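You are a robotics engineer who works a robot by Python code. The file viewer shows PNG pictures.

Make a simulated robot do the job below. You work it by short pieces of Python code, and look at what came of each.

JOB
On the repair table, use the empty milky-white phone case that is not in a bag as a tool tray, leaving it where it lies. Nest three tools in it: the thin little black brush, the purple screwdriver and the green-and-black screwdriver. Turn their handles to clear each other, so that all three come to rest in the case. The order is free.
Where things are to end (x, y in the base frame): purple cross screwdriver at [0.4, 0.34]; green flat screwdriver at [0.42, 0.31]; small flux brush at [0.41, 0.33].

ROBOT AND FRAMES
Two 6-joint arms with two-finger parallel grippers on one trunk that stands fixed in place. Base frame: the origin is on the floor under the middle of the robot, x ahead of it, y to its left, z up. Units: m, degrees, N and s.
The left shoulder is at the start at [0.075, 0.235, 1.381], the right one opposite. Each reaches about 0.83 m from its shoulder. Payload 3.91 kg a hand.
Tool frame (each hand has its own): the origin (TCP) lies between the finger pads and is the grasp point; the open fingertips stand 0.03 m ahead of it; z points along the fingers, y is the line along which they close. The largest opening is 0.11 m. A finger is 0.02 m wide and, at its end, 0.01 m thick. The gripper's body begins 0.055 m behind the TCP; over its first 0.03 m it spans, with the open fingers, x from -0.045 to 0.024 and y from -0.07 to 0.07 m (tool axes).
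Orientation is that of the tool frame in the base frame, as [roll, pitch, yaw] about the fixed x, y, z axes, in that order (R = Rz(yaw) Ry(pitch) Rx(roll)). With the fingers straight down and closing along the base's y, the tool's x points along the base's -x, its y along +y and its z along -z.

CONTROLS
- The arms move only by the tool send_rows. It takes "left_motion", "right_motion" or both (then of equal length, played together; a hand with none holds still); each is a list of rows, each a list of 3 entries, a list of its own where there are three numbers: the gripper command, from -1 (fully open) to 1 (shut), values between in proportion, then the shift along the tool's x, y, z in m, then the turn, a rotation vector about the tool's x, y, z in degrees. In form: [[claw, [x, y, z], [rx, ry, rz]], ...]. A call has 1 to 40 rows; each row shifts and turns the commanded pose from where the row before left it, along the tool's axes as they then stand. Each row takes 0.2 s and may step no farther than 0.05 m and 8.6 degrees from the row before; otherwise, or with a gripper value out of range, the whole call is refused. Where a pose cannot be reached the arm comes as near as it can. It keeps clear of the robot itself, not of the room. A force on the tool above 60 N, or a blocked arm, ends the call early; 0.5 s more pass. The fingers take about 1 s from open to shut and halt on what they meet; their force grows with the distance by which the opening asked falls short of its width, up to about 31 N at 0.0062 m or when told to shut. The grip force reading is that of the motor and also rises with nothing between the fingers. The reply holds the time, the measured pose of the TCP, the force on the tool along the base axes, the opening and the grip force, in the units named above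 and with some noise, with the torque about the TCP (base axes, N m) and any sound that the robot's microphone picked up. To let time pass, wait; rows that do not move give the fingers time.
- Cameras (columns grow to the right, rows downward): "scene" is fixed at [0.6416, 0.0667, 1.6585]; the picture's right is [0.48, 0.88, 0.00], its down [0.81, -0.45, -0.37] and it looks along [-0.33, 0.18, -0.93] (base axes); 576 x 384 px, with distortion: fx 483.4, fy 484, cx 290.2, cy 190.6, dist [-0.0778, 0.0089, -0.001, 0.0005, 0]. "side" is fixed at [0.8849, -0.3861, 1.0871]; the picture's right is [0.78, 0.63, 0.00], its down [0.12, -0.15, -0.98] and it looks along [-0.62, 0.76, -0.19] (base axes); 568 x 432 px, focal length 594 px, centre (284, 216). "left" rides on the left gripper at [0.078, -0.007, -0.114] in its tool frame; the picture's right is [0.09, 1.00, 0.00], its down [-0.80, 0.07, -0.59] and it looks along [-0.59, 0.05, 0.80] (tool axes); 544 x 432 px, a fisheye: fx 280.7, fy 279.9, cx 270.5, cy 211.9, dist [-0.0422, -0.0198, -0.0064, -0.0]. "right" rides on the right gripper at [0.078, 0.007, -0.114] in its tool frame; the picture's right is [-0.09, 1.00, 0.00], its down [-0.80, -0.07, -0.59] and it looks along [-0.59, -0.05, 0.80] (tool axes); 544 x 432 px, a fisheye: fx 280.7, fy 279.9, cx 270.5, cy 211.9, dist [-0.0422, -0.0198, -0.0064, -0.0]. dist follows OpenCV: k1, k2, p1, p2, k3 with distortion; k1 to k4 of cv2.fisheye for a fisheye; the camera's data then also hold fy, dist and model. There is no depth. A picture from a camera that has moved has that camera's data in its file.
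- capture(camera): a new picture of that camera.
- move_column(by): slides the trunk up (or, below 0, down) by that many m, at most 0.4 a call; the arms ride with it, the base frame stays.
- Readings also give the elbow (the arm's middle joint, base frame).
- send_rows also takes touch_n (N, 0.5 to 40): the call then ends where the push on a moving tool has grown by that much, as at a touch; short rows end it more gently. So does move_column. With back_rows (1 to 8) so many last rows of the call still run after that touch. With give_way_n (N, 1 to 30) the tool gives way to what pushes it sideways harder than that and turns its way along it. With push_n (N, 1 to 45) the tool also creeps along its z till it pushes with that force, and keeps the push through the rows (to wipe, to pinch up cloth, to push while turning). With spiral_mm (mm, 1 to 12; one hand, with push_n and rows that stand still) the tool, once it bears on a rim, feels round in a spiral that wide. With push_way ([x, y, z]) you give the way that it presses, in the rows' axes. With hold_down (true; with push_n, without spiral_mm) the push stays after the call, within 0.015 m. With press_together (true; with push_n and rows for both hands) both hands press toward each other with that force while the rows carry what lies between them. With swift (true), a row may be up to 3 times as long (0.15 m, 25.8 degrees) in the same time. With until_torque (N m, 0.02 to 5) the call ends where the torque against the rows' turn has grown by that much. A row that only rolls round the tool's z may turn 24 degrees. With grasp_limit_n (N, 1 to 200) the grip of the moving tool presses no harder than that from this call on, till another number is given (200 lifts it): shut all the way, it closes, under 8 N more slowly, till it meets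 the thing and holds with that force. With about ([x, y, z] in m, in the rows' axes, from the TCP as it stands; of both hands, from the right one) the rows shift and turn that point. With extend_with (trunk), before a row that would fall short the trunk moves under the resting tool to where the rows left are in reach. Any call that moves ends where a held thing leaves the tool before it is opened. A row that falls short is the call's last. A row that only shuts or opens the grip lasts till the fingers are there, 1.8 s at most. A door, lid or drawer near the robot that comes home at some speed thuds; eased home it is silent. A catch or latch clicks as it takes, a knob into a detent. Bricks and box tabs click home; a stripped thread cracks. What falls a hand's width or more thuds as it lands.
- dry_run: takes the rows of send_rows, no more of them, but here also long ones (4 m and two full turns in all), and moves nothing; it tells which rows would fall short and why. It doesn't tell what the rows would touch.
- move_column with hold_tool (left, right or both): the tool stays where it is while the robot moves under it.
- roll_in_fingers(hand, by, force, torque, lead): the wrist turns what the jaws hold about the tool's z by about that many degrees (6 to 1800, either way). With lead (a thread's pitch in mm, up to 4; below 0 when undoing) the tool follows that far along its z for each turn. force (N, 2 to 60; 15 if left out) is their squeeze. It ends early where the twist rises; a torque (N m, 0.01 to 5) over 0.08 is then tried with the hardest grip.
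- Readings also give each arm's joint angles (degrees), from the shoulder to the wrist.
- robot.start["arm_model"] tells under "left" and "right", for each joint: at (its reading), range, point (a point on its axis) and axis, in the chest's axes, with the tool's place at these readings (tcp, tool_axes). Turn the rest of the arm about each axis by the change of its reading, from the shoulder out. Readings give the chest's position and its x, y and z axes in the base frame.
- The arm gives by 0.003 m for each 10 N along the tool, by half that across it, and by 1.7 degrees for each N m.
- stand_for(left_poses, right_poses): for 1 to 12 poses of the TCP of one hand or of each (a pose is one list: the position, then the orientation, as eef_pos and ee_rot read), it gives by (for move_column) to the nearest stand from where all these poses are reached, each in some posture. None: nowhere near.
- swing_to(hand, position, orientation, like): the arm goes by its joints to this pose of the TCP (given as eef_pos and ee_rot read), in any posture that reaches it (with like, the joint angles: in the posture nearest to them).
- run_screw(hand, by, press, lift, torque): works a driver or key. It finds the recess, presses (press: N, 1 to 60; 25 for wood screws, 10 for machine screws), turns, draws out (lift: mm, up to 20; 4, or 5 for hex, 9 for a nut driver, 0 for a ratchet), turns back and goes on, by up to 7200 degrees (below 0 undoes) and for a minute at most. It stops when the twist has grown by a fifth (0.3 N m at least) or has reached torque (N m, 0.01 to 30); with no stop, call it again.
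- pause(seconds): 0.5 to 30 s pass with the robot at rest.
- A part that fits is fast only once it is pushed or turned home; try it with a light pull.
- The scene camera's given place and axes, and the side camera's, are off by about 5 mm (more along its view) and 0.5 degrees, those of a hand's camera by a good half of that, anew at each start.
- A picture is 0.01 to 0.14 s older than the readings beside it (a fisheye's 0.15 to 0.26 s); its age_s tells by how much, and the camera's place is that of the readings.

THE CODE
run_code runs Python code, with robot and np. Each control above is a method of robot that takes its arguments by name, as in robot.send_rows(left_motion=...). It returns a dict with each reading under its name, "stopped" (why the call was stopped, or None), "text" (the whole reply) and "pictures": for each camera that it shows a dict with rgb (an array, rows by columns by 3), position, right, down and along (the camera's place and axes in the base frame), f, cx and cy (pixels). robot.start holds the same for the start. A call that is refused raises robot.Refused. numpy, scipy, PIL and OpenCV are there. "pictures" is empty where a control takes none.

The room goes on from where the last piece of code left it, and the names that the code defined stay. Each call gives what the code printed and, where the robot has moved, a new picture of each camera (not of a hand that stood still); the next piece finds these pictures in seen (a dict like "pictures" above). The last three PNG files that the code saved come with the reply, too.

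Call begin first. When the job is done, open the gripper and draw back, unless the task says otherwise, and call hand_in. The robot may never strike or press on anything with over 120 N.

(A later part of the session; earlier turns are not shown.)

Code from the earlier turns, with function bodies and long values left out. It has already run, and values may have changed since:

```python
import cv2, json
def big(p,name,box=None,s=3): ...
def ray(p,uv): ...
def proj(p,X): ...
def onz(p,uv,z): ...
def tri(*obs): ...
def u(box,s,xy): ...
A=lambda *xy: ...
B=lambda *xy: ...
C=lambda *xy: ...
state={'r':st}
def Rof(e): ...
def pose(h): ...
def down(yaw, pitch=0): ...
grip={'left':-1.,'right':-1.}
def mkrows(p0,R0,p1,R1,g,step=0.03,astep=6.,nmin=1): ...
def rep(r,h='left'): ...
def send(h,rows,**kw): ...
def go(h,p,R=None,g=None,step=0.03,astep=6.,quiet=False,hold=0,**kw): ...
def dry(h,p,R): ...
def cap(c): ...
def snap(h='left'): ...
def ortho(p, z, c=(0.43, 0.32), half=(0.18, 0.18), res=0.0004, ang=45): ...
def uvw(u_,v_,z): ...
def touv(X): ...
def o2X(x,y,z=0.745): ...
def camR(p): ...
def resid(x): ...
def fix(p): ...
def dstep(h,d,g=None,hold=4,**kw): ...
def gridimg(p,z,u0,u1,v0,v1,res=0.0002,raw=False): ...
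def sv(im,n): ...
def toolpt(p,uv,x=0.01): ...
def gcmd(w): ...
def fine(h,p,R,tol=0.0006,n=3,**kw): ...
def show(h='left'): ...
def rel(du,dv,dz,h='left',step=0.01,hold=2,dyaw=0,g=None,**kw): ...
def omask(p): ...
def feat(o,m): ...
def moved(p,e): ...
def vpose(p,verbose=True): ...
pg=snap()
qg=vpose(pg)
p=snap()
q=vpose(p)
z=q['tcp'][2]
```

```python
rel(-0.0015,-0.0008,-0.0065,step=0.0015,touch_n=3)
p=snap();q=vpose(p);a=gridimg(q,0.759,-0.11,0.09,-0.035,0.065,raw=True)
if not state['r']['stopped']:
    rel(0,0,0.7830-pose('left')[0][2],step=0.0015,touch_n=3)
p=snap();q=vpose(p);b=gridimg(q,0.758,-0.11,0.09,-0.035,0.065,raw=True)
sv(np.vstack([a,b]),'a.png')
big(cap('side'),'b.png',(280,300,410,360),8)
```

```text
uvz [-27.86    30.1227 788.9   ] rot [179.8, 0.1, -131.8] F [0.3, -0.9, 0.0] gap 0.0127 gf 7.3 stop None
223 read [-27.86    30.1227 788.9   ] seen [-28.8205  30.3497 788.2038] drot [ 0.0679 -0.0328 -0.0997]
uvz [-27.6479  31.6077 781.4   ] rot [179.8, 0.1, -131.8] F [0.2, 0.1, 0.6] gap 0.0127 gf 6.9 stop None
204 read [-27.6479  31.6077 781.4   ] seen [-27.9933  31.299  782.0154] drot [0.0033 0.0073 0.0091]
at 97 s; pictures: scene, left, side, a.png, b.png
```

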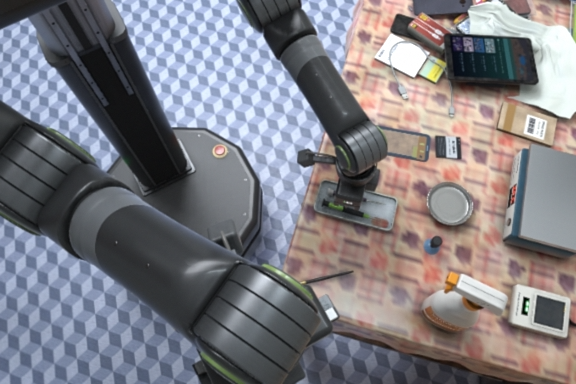

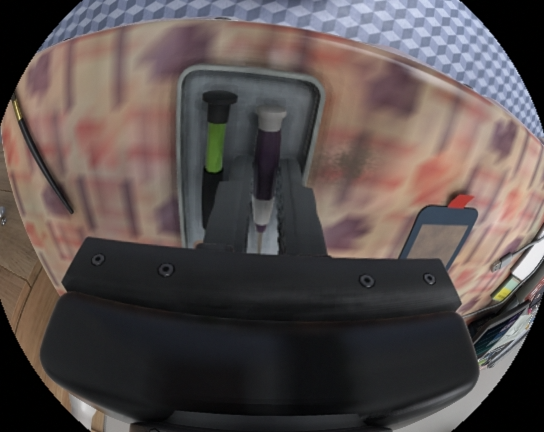

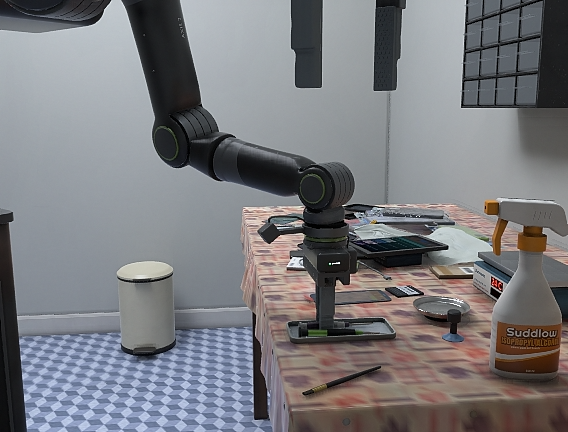

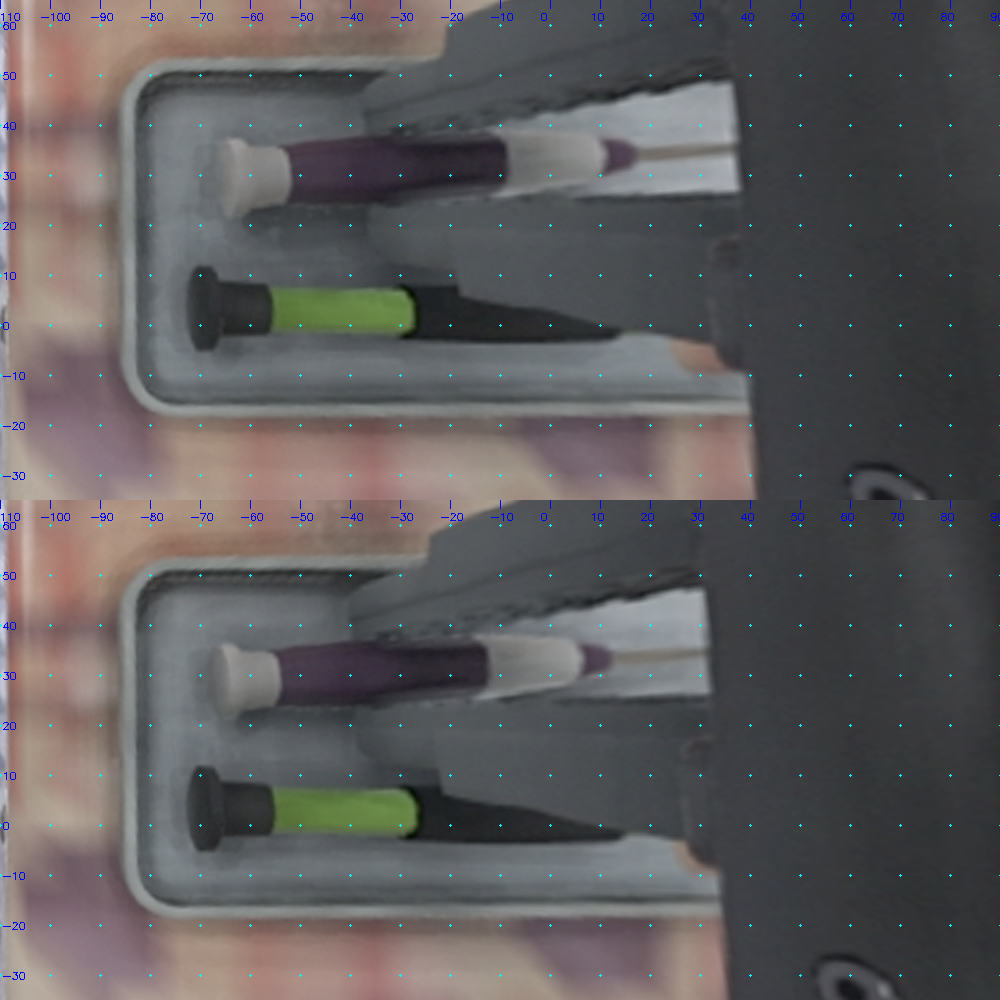

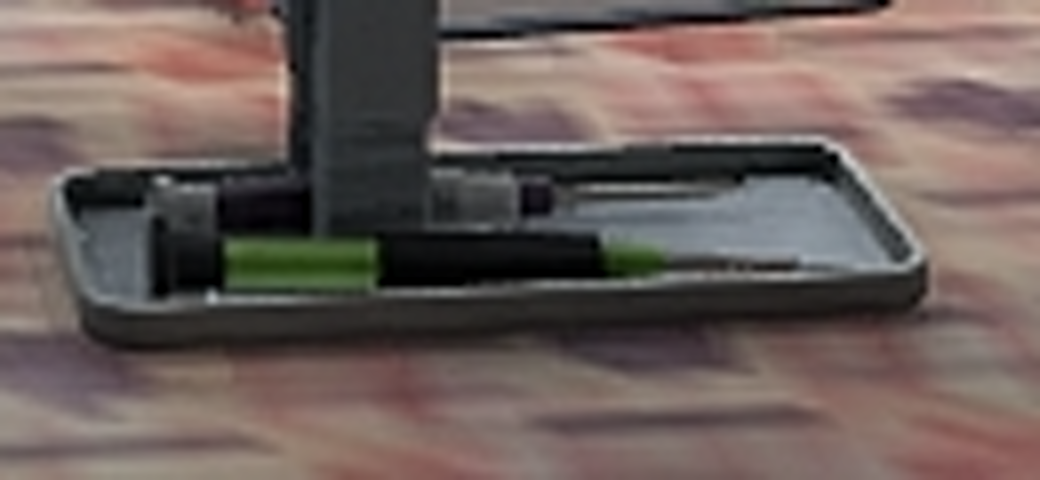

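```python
rel(0,0.0016,0.001,hold=3)
grip['left']=gcmd(0.0168)
r=send('left',[[grip['left'],[0,0,0],[0,0,0]]]*4);show()
rel(0,0,0.02,step=0.003)
go('left',uvw(0.0,0.018,0.84),down(45),g=gcmd(0.11),step=0.02,hold=2,grasp_limit_n=10)
p=snap();q=vpose(p);sv(gridimg(q,0.758,-0.11,0.09,-0.035,0.065,raw=True),'a.png')
big(cap('side'),'b.png',(280,300,410,360),8)
sv(gridimg(q,0.753,-0.12,0.06,-0.2,-0.08,raw=True),'c.png')
```

```text
uvz [-27.5065  31.7491 784.5   ] rot [179.8, 0.1, -131.8] F [0.1, -0.1, -0.1] gap 0.0127 gf 7.5 stop None
uvz [-27.2236  31.8905 784.5   ] rot [179.8, 0.0, -131.8] F [-0.2, -0.1, 0.7] gap 0.0167 gf 0.0 stop None
uvz [-26.4458  32.3855 802.9   ] rot [179.8, 0.0, -131.8] F [-1.1, -0.3, 0.4] gap 0.0167 gf 0.0 stop None
left t 102.2 pos [0.4187 0.3315 0.8414] rot [-179.8, 0.1, -134.9] F [-0.5, -0.1, 0.5] gap 0.1093 gf 0.1 stop None
308 read [  0.1414  16.122  841.4   ] seen [ -0.9125  16.2274 841.0803] drot [ 0.0599 -0.088  -0.0808]
at 103 s; pictures: scene, left, side, a.png, b.png, c.png
```

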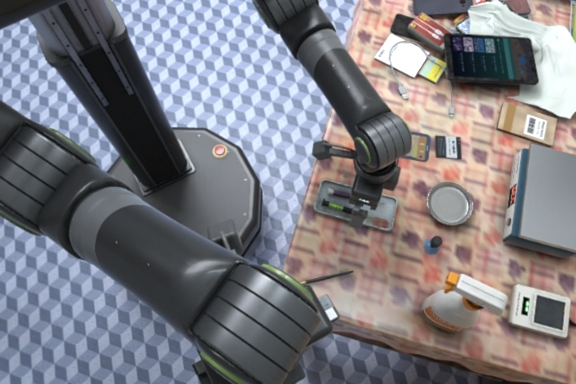

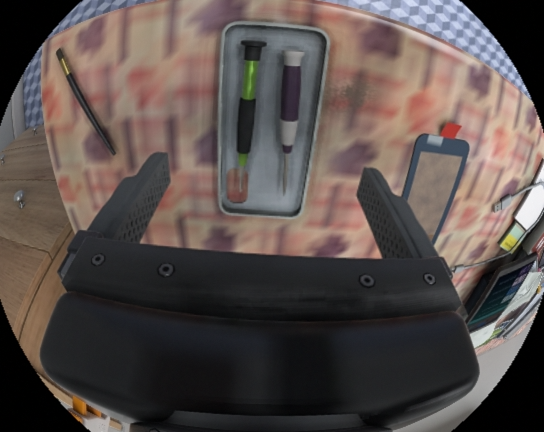

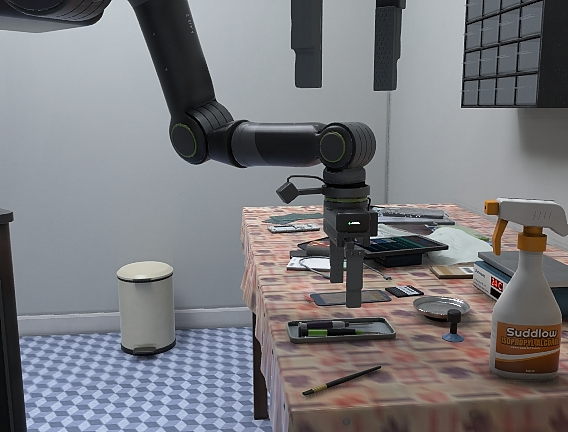

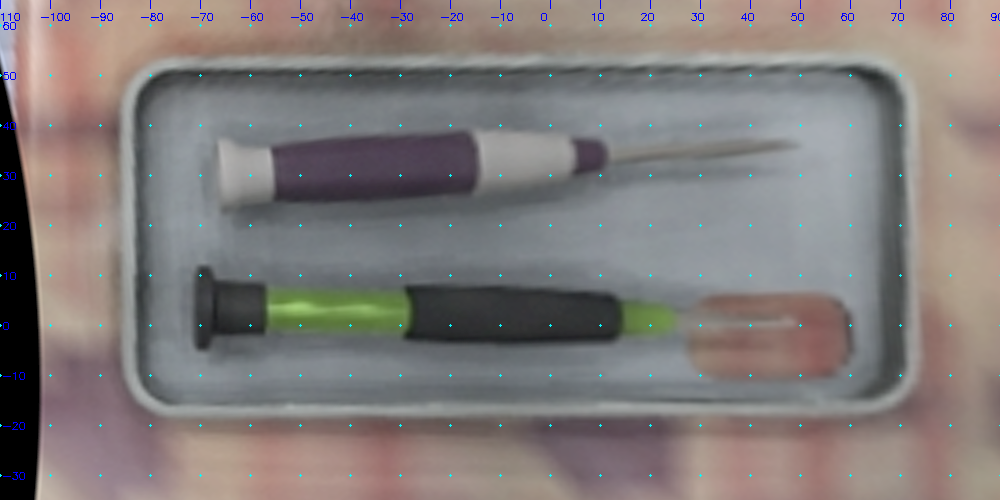

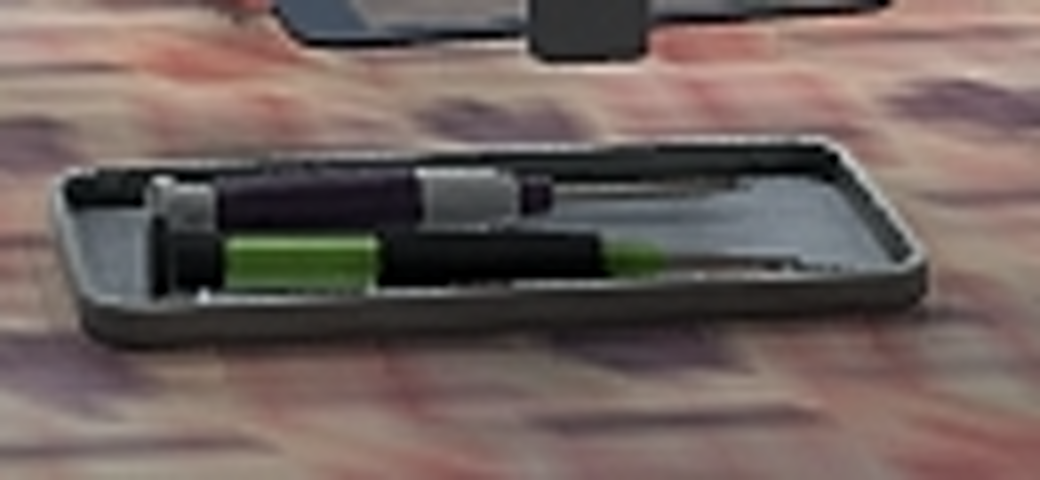

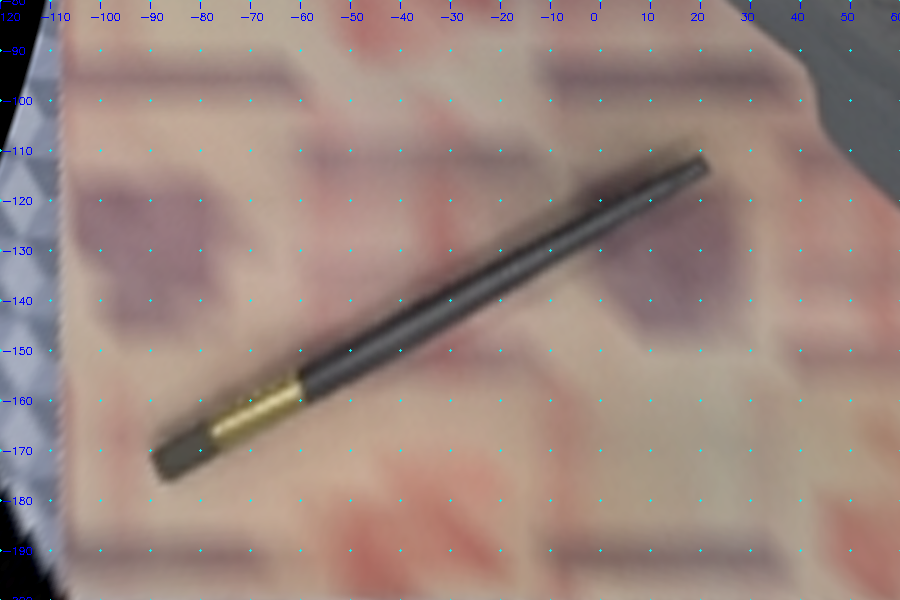

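```python
print(dry('right',[0.52,-0.10,1.16],down(0)))
go('right',[0.52,-0.10,1.16],down(0),step=0.025)
go('left',uvw(-0.04,-0.08,0.85),down(-20),g=gcmd(0.02),step=0.02,astep=7)
print(dry('left',uvw(-0.069,-0.162,0.83),down(-106)))
```

```text
right hand would fall short: row 1, 2, 3, 4 (row 1: joint 5 at its end (1 is at the shoulder); short by 0.042 m and 0.0 degrees; no clear posture reaches the last pose from here; with extend_with the robot looks for a place from which the rows are in reach)
right t 103.3 pos [0.5967 0.0556 1.1311] rot [-180.0, -0.2, 179.9] F [-0.2, -0.1, -0.1] gap 0.1098 gf 0.0 stop None
left t 106.3 pos [0.456  0.235  0.8496] rot [179.8, -0.1, 160.2] F [-0.3, -0.5, -0.1] gap 0.0676 gf 0.0 stop None
every row is in reach
at 106 s; pictures: scene, right, left, side
```

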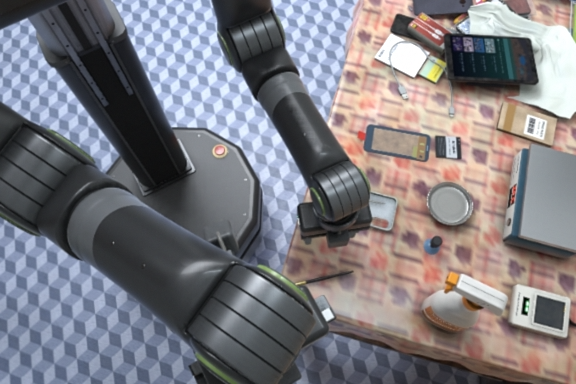

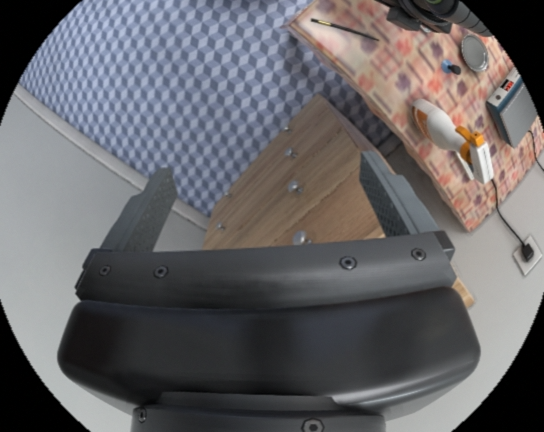

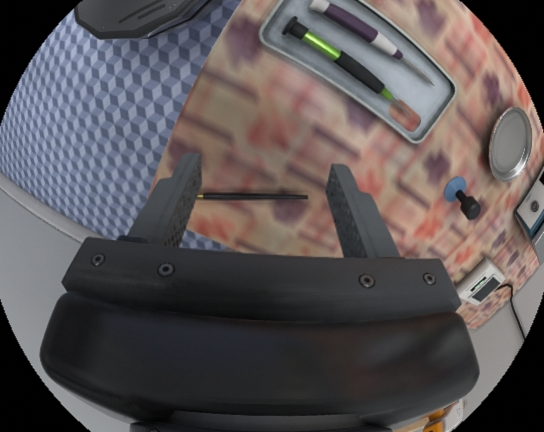

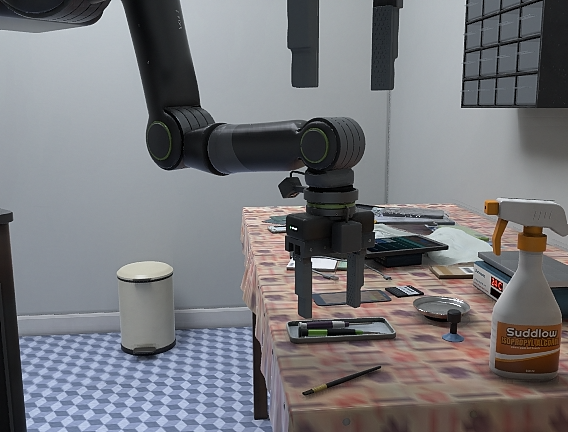

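```python
t=dry('right',[0.60,0.05,1.135],down(0,-20));print(t)
if 'every row' in t:
    go('right',[0.60,0.05,1.135],down(0,-20))
    t=dry('right',[0.56,-0.09,1.15],down(0,-25));print(t)
    if 'every row' in t: go('right',[0.56,-0.09,1.15],down(0,-25),step=0.025)
```

```text
right hand would fall short: row 1, 2, 3 (row 1: the arm would meet the robot's body; short by 0.002 m and 5.0 degrees; no clear posture reaches the last pose from here; it does with the tool turned by [20.0, 21.0, 7.0] degrees about the base axes; with extend_with the robot looks for a place from which the rows are in reach)
at 108 s; pictures: scene, left, side
```

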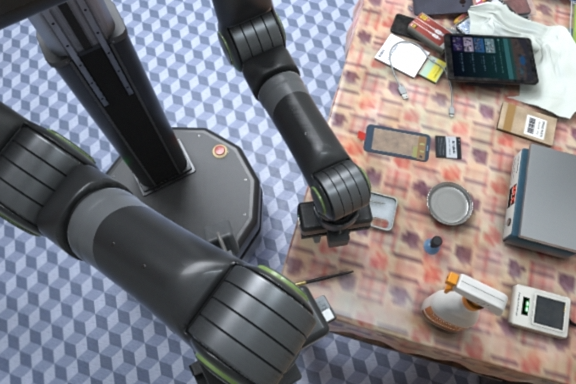

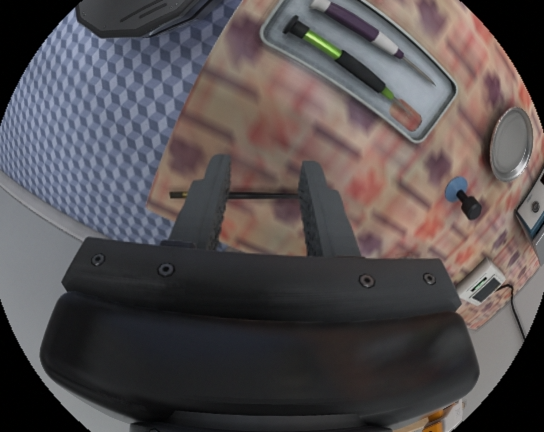

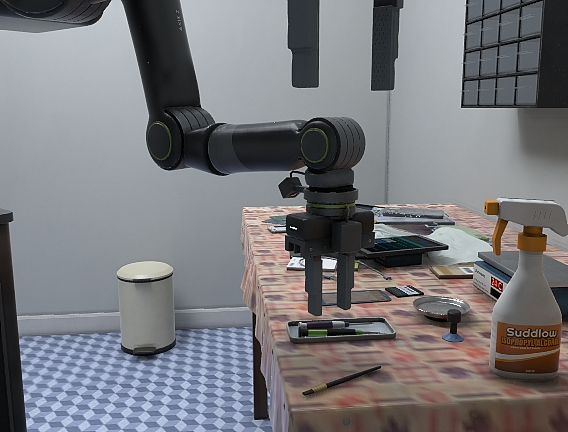

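```python
for P_,R_ in [([0.62,-0.08,1.13],down(0)),([0.62,-0.08,1.11],down(0)),([0.62,-0.08,1.13],down(-15)),([0.63,-0.08,1.13],down(0,-10)),([0.60,-0.08,1.09],down(0))]:
    print(P_,dry('right',P_,R_))
```

```text
[0.62, -0.08, 1.13] right hand would fall short: row 1, 2, 3 (row 1: joint 5 at its end (1 is at the shoulder); short by 0.042 m and 0.0 degrees; the last pose is in reach with the trunk moved by 0.05 m; with extend_with the robot looks for a place from which the rows are in reach)
[0.62, -0.08, 1.11] right hand would fall short: row 1, 2, 3 (row 1: joint 5 at its end (1 is at the shoulder); short by 0.035 m and 0.0 degrees; the last pose is in reach with the trunk moved by 0.05 m; with extend_with the robot looks for a place from which the rows are in reach)
[0.62, -0.08, 1.13] right hand would fall short: row 1, 2, 3 (row 1: joint 5 at its end (1 is at the shoulder); short by 0.042 m and 5.0 degrees; the last pose is in reach with the trunk moved by 0.05 m; with extend_with the robot looks for a place from which the rows are in reach)
[0.63, -0.08, 1.13] right hand would fall short: row 1, 2 (row 1: joint 5 at its end (1 is at the shoulder); short by 0.035 m and 2.0 degrees; another posture of the arm reaches the last pose; with extend_with the robot looks for a place from which the rows are in reach)
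[0.6, -0.08, 1.09] right hand would fall short: row 1, 2, 3 (row 1: joint 5 at its end (1 is at the shoulder); short by 0.042 m and 0.0 degrees; the last pose is in reach with the trunk moved by 0.05 m; with extend_with the robot looks for a place from which the rows are in reach)
at 109 s; pictures: scene, left, side
```

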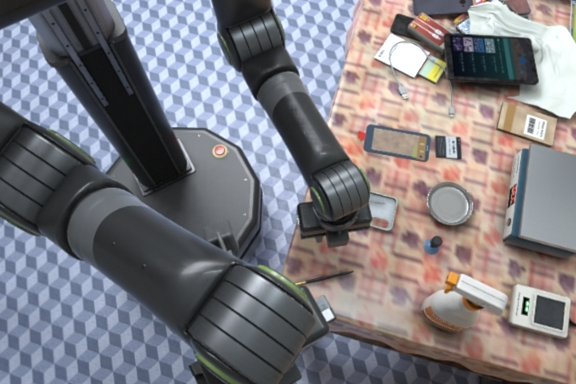

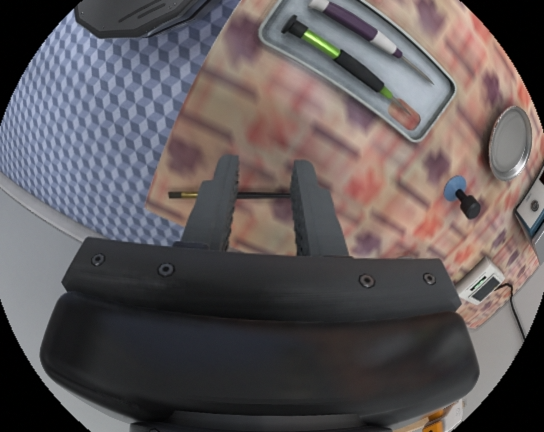

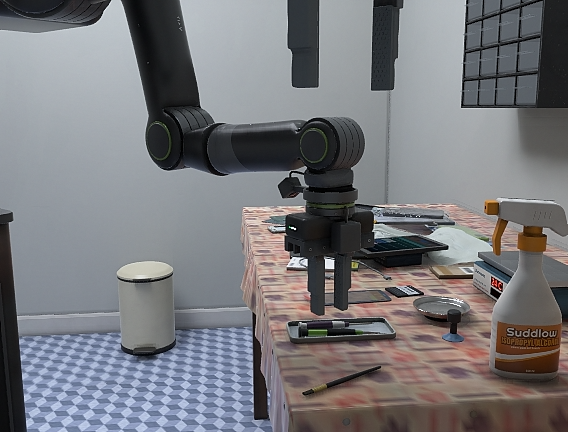

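```python
go('left',uvw(-0.05,-0.11,0.825),down(-70),step=0.02,astep=7)
go('left',uvw(-0.068,-0.1615,0.81),down(-106),step=0.012,astep=6,hold=2)
go('left',uvw(-0.068,-0.1615,0.797),down(-106),step=0.004,hold=2);show()
p=snap();q=fix(p)
sv(gridimg(q,0.753,-0.12,0.06,-0.21,-0.08,raw=True),'a.png')
q=vpose(p)
```

```text
left t 111.5 pos [0.4724 0.2065 0.8246] rot [-179.9, 0.2, 109.9] F [-0.2, 0.1, -0.1] gap 0.0249 gf 0.0 stop None
left t 113.9 pos [0.4969 0.1586 0.8101] rot [-179.9, -0.4, 74.0] F [0.1, 0.9, -0.3] gap 0.0249 gf 0.0 stop None
left t 115.4 pos [0.4965 0.1581 0.7984] rot [179.6, 0.3, 73.9] F [-0.3, 0.3, -0.2] gap 0.0216 gf 0.1 stop None
uvz [ -67.458  -161.5032  798.4   ] rot [179.6, 0.3, 73.9] F [-0.3, 0.3, -0.2] gap 0.0216 gf 0.1 stop None
102 read [ -67.458  -161.5032  798.4   ] seen [ -66.8642 -159.9506  800.1543] drot [-0.0455 -0.1516  0.042 ]
at 116 s; pictures: scene, left, side, a.png
```

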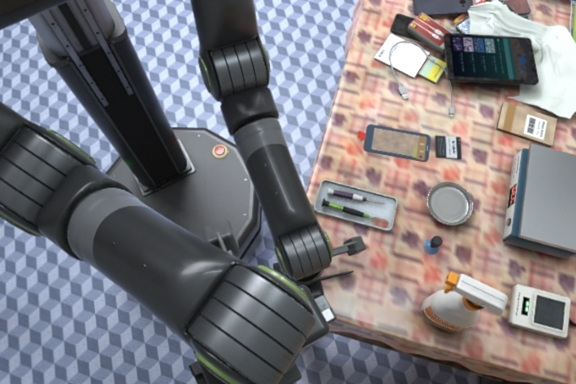

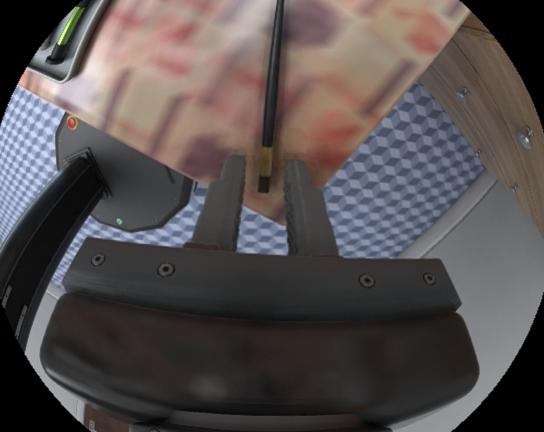

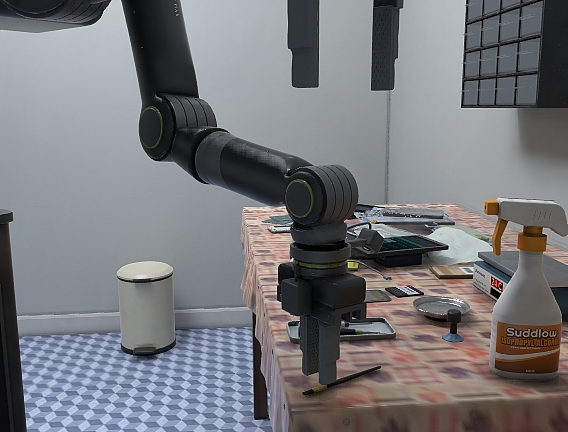

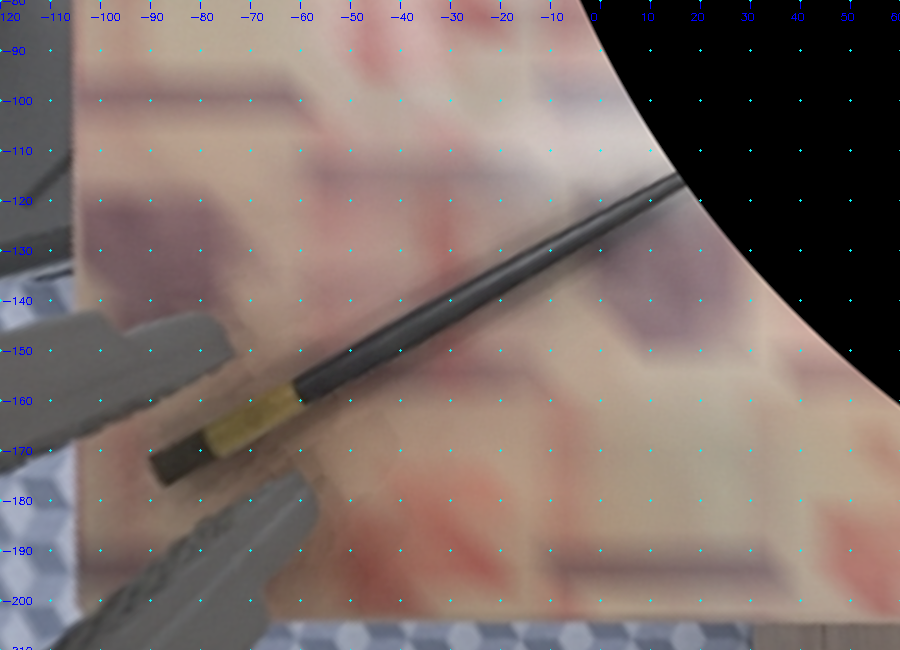

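```python
rel(0,0,-0.012,step=0.003,g=gcmd(0.016),hold=3)
r=rel(0,0,0.7790-pose('left')[0][2],step=0.0012,touch_n=2.5)
r=robot.pause(seconds=0.6);state['r']=r;show()
p=snap();q=fix(p)
sv(gridimg(q,0.753,-0.12,0.06,-0.21,-0.08,raw=True),'a.png')
big(cap('side'),'b.png',(280,340,410,410),8)
```

```text
uvz [ -67.1751 -161.6446  784.7   ] rot [179.9, 0.6, 74.1] F [-0.7, -0.4, -0.9] gap 0.0156 gf 0.1 stop None
uvz [ -67.1044 -161.0082  779.6   ] rot [179.9, 0.6, 74.1] F [0.1, 0.0, 1.0] gap 0.0156 gf 0.0 stop None
uvz [ -67.3166 -160.9375  779.6   ] rot [179.9, 0.6, 74.1] F [0.2, 0.1, 0.8] gap 0.0156 gf 0.1 stop None
at 120 s; pictures: scene, left, side, a.png, b.png
```

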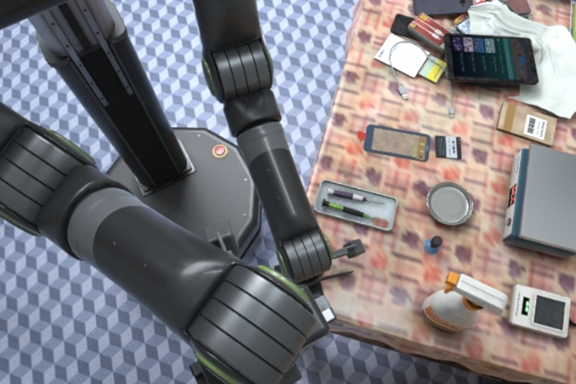

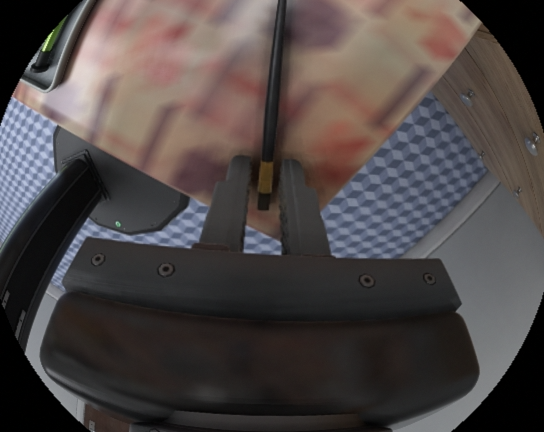

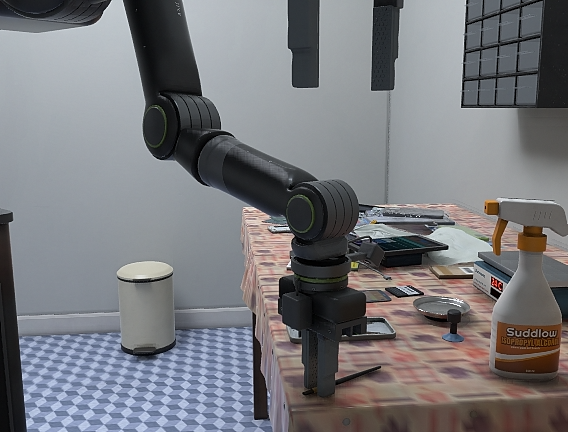

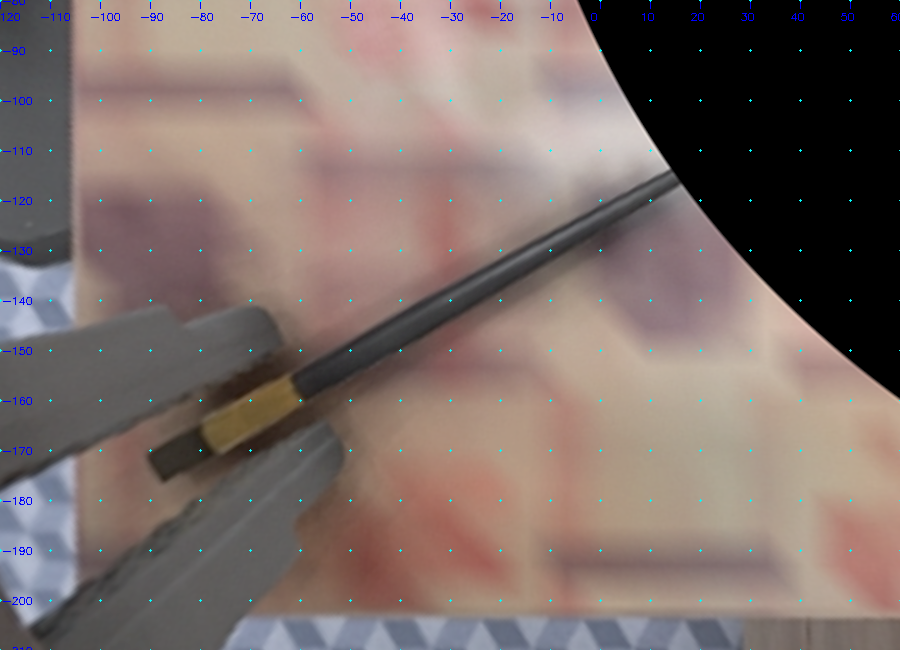

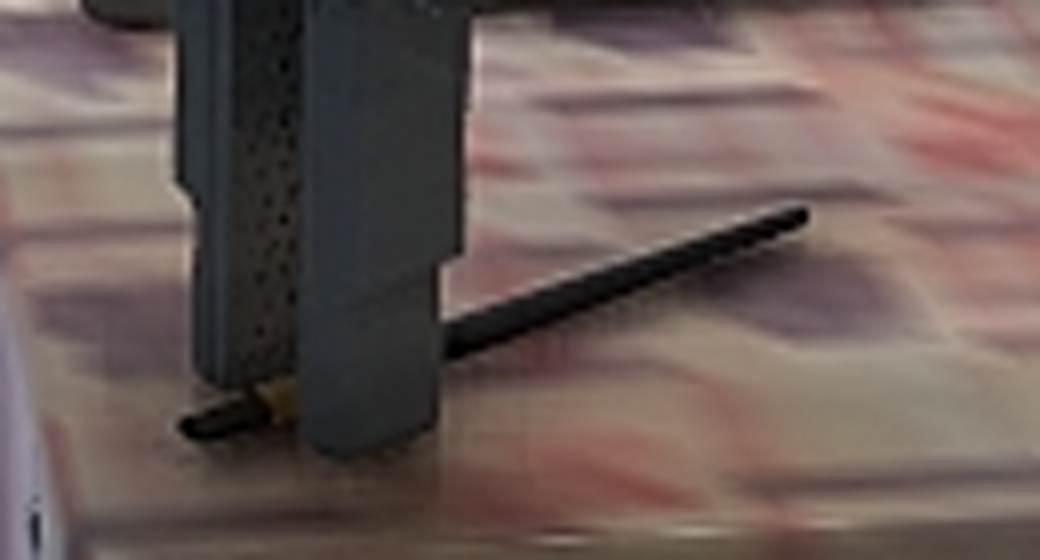

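```python
grip['left']=1
r=send('left',[[1,[0,0,0],[0,0,0]]]*3,grasp_limit_n=7);show()
pg=snap();show()
rel(0,0,0.008,step=0.002)
p=snap()
sv(np.hstack([cv2.resize(x['rgb'][0:240,200:340],None,fx=4,fy=4,interpolation=cv2.INTER_CUBIC) for x in (pg,p)]),'a.png')
big(cap('side'),'b.png',(280,340,410,410),8)
```

```text
uvz [ -66.8923 -161.2203  779.6   ] rot [-179.9, 0.3, 74.0] F [1.4, -0.3, 1.7] gap 0.0064 gf 11.6 stop None
uvz [ -66.8923 -161.2203  779.6   ] rot [-179.9, 0.3, 74.0] F [1.4, -0.3, 1.7] gap 0.0064 gf 11.6 stop None
uvz [ -67.5994 -161.5032  787.6   ] rot [-180.0, 0.4, 74.0] F [-0.1, 0.5, 0.0] gap 0.0064 gf 11.7 stop None
at 124 s; pictures: scene, left, side, a.png, b.png
```

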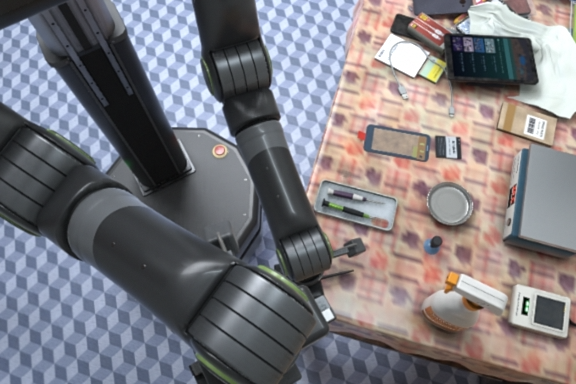

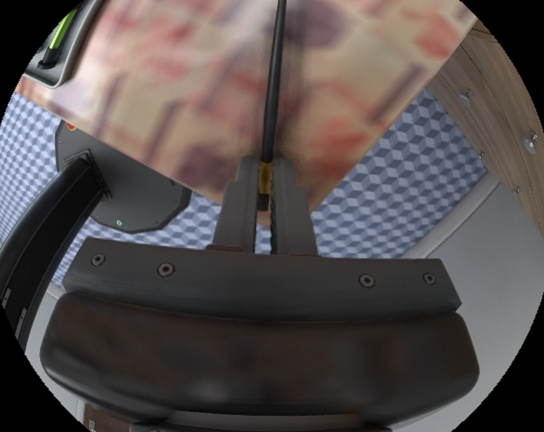

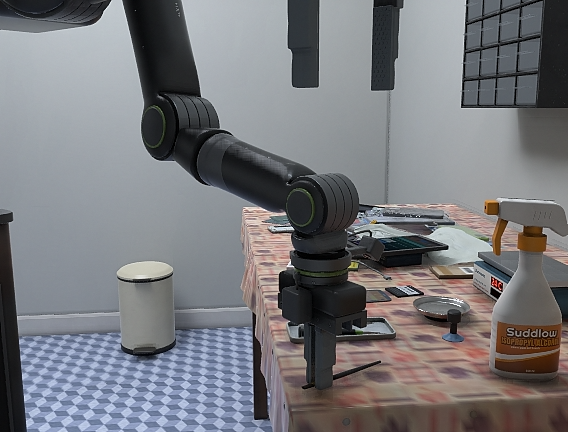

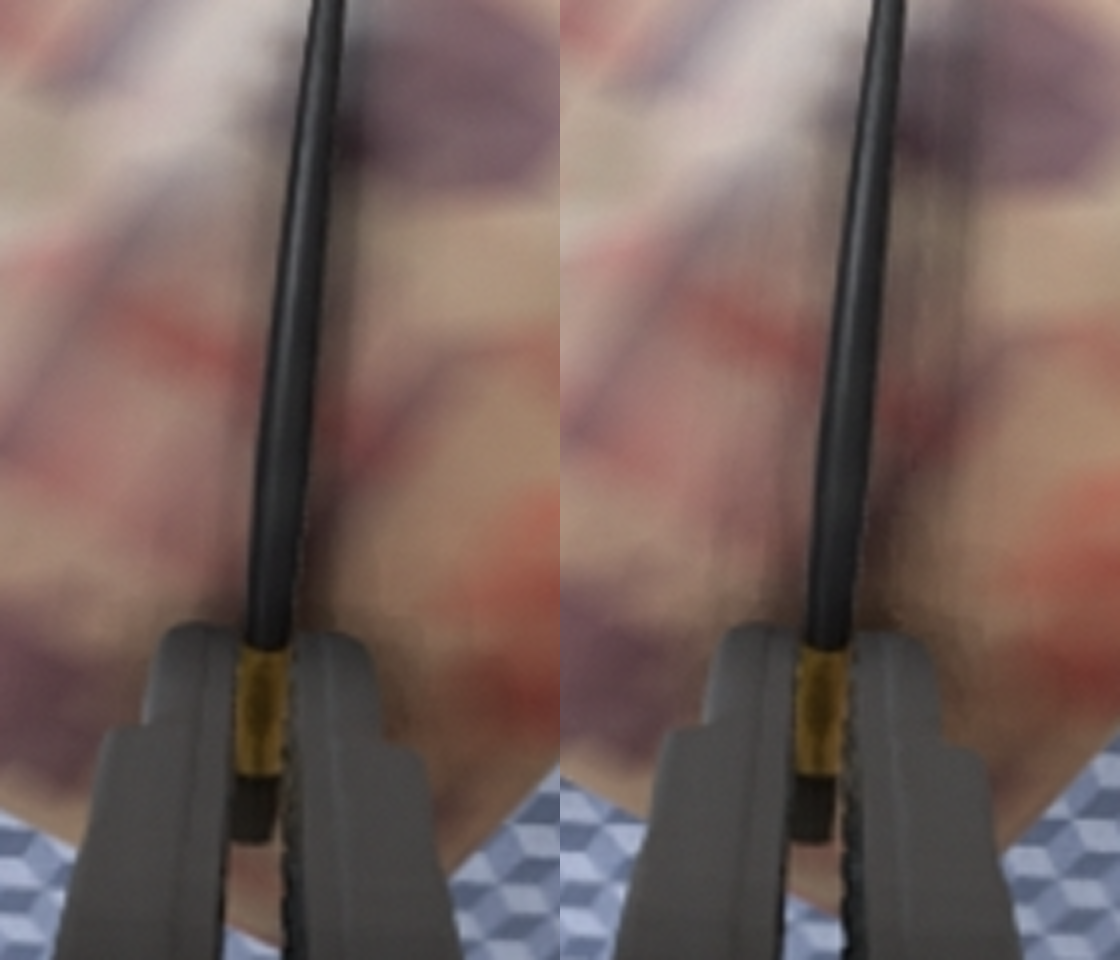

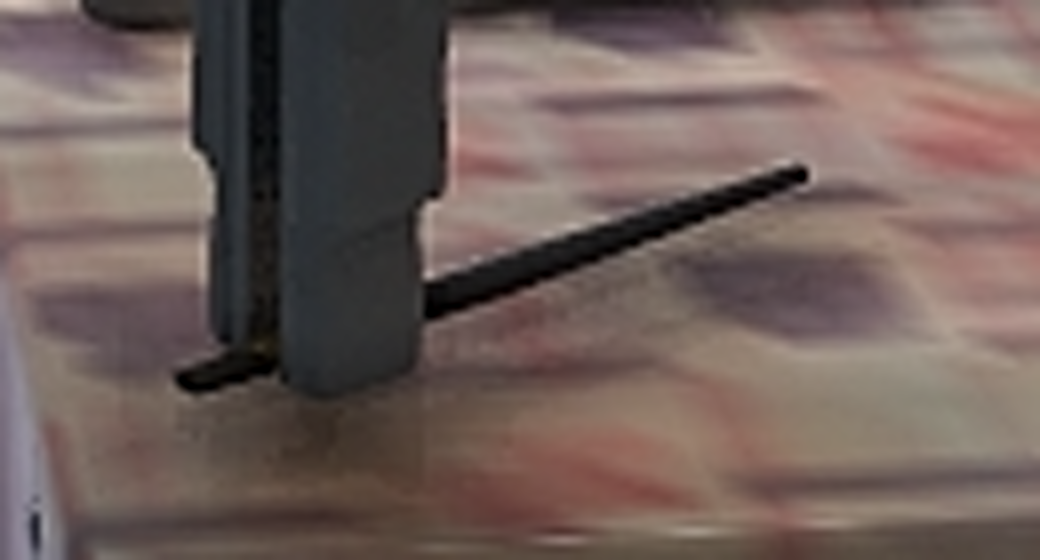

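```python
rel(0,0,0.028,step=0.006)
go('left',uvw(-0.02,-0.07,0.817),down(-30),step=0.01,astep=5);show()
go('left',uvw(0.037,0.018,0.815),down(45),step=0.01,astep=5,hold=2);show()
go('left',uvw(0.037,0.0175,0.799),down(45),step=0.004,hold=2);show()
p=snap();q=vpose(p)
z=q['tcp'][2]
sv(np.vstack([gridimg(q,0.757,-0.11,0.09,-0.035,0.065,raw=True),gridimg(q,z-0.027,-0.11,0.09,-0.035,0.065,raw=True)]),'a.png')
big(cap('side'),'b.png',(280,290,410,360),8)
```

```text
uvz [ -67.953  -161.7153  815.6   ] rot [-180.0, 0.4, 74.0] F [0.1, 1.1, -0.1] gap 0.0064 gf 11.5 stop None
left t 129.7 pos [0.4661 0.2571 0.817 ] rot [179.9, 0.3, 149.9] F [-0.3, -0.5, -0.6] gap 0.0064 gf 12.0 stop None
uvz [-18.9505 -70.0036 817.    ] rot [179.9, 0.3, 149.9] F [-0.3, -0.5, -0.6] gap 0.0064 gf 12.0 stop None
left t 133.6 pos [0.4427 0.3583 0.8171] rot [179.8, 0.1, -134.9] F [-0.5, -0.2, 0.0] gap 0.0064 gf 11.8 stop None
uvz [ 36.0624  18.1019 817.1   ] rot [179.8, 0.1, -134.9] F [-0.5, -0.2, 0.0] gap 0.0064 gf 11.8 stop None
left t 135.1 pos [0.4438 0.3587 0.7975] rot [179.8, 0.1, -134.9] F [0.9, -0.7, -0.6] gap 0.0064 gf 11.6 stop None
uvz [ 37.1231  17.607  797.5   ] rot [179.8, 0.1, -134.9] F [0.9, -0.7, -0.6] gap 0.0064 gf 11.6 stop None
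177 read [ 37.1231  17.607  797.5   ] seen [ 37.0464  17.633  797.2229] drot [ 0.0741 -0.052  -0.0636]
at 136 s; pictures: scene, left, side, a.png, b.png
```

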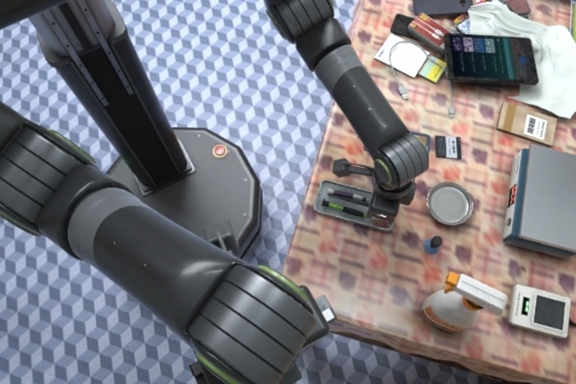

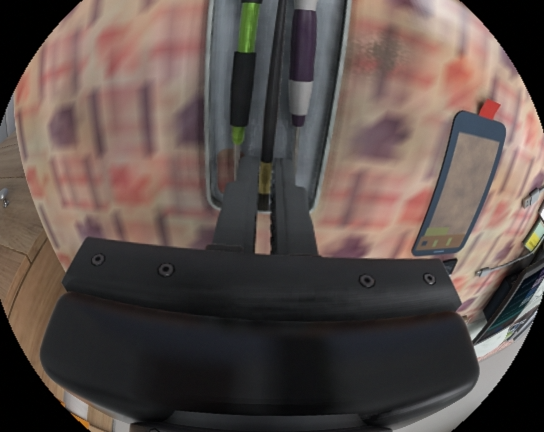

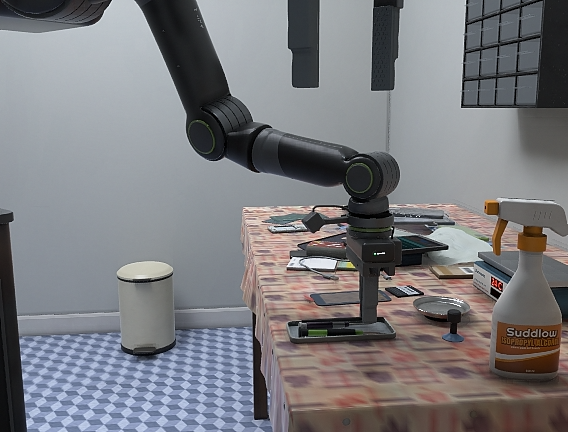

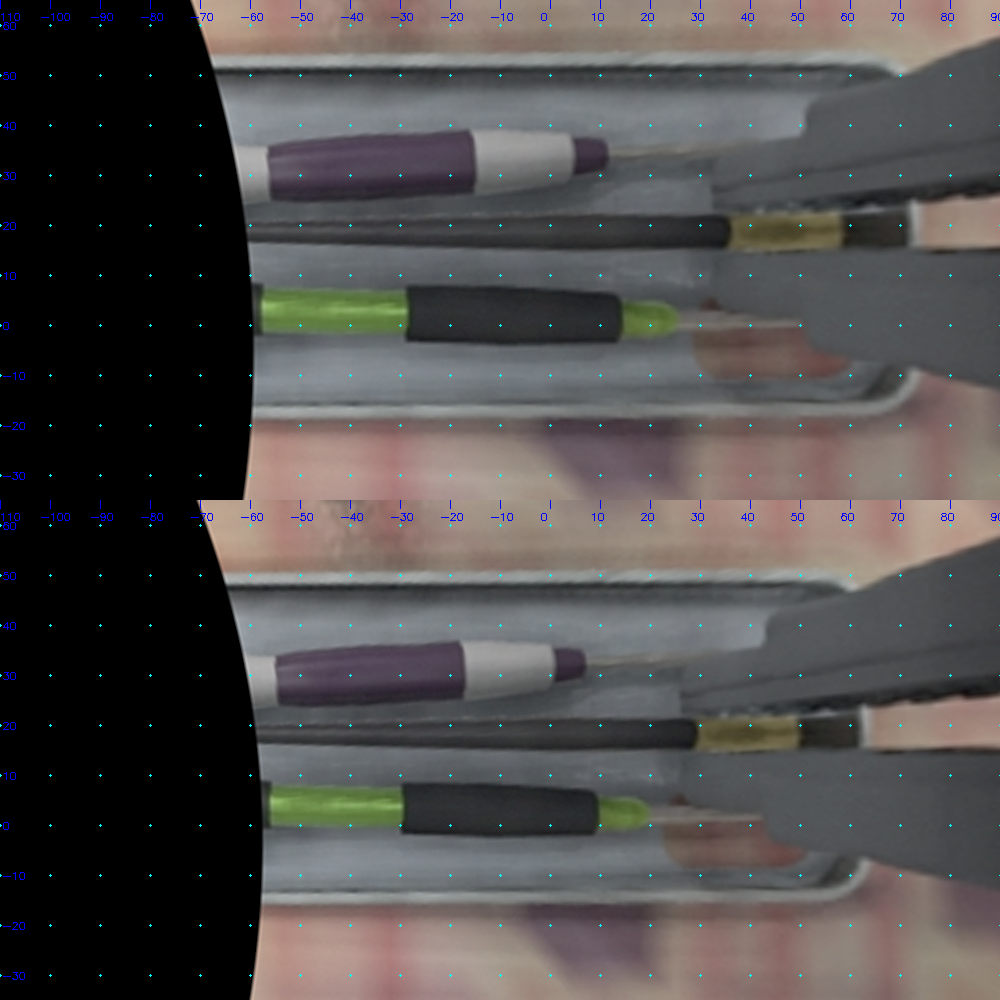

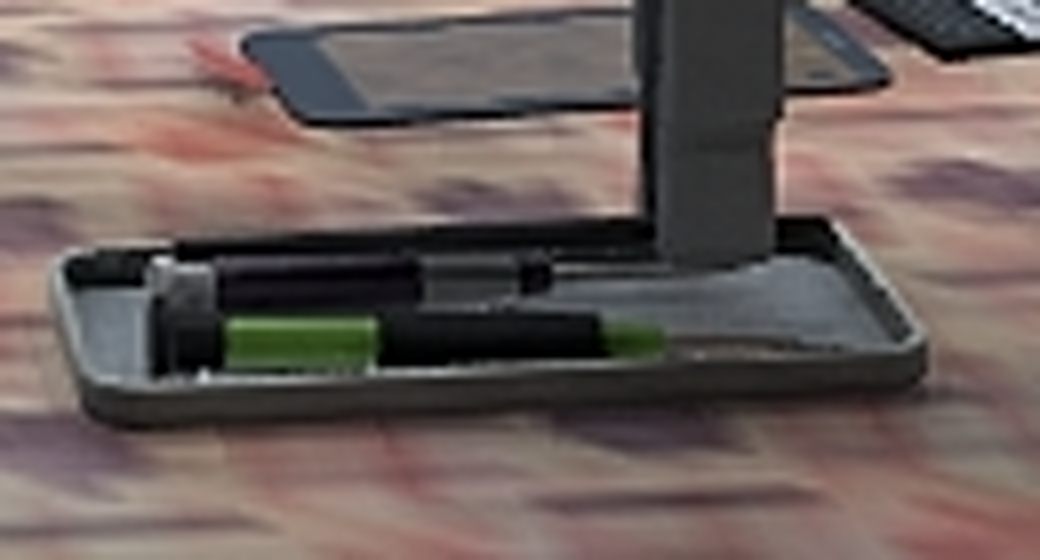

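```python
rel(-0.0015,0,-0.008,step=0.0015,touch_n=2.5)
p=snap();q=vpose(p);a=gridimg(q,q['tcp'][2]-0.029,-0.11,0.09,-0.035,0.065,raw=True)
sv(a,'a.png')
big(cap('side'),'b.png',(280,290,410,360),8)
```

```text
uvz [ 34.9311  17.5362 790.    ] rot [179.8, 0.0, -134.9] F [0.4, 0.7, 0.5] gap 0.0064 gf 11.7 stop None
160 read [ 34.9311  17.5362 790.    ] seen [ 35.9477  17.309  790.0312] drot [ 0.1559 -0.1451 -0.1109]
at 138 s; pictures: scene, left, side, a.png, b.png
```

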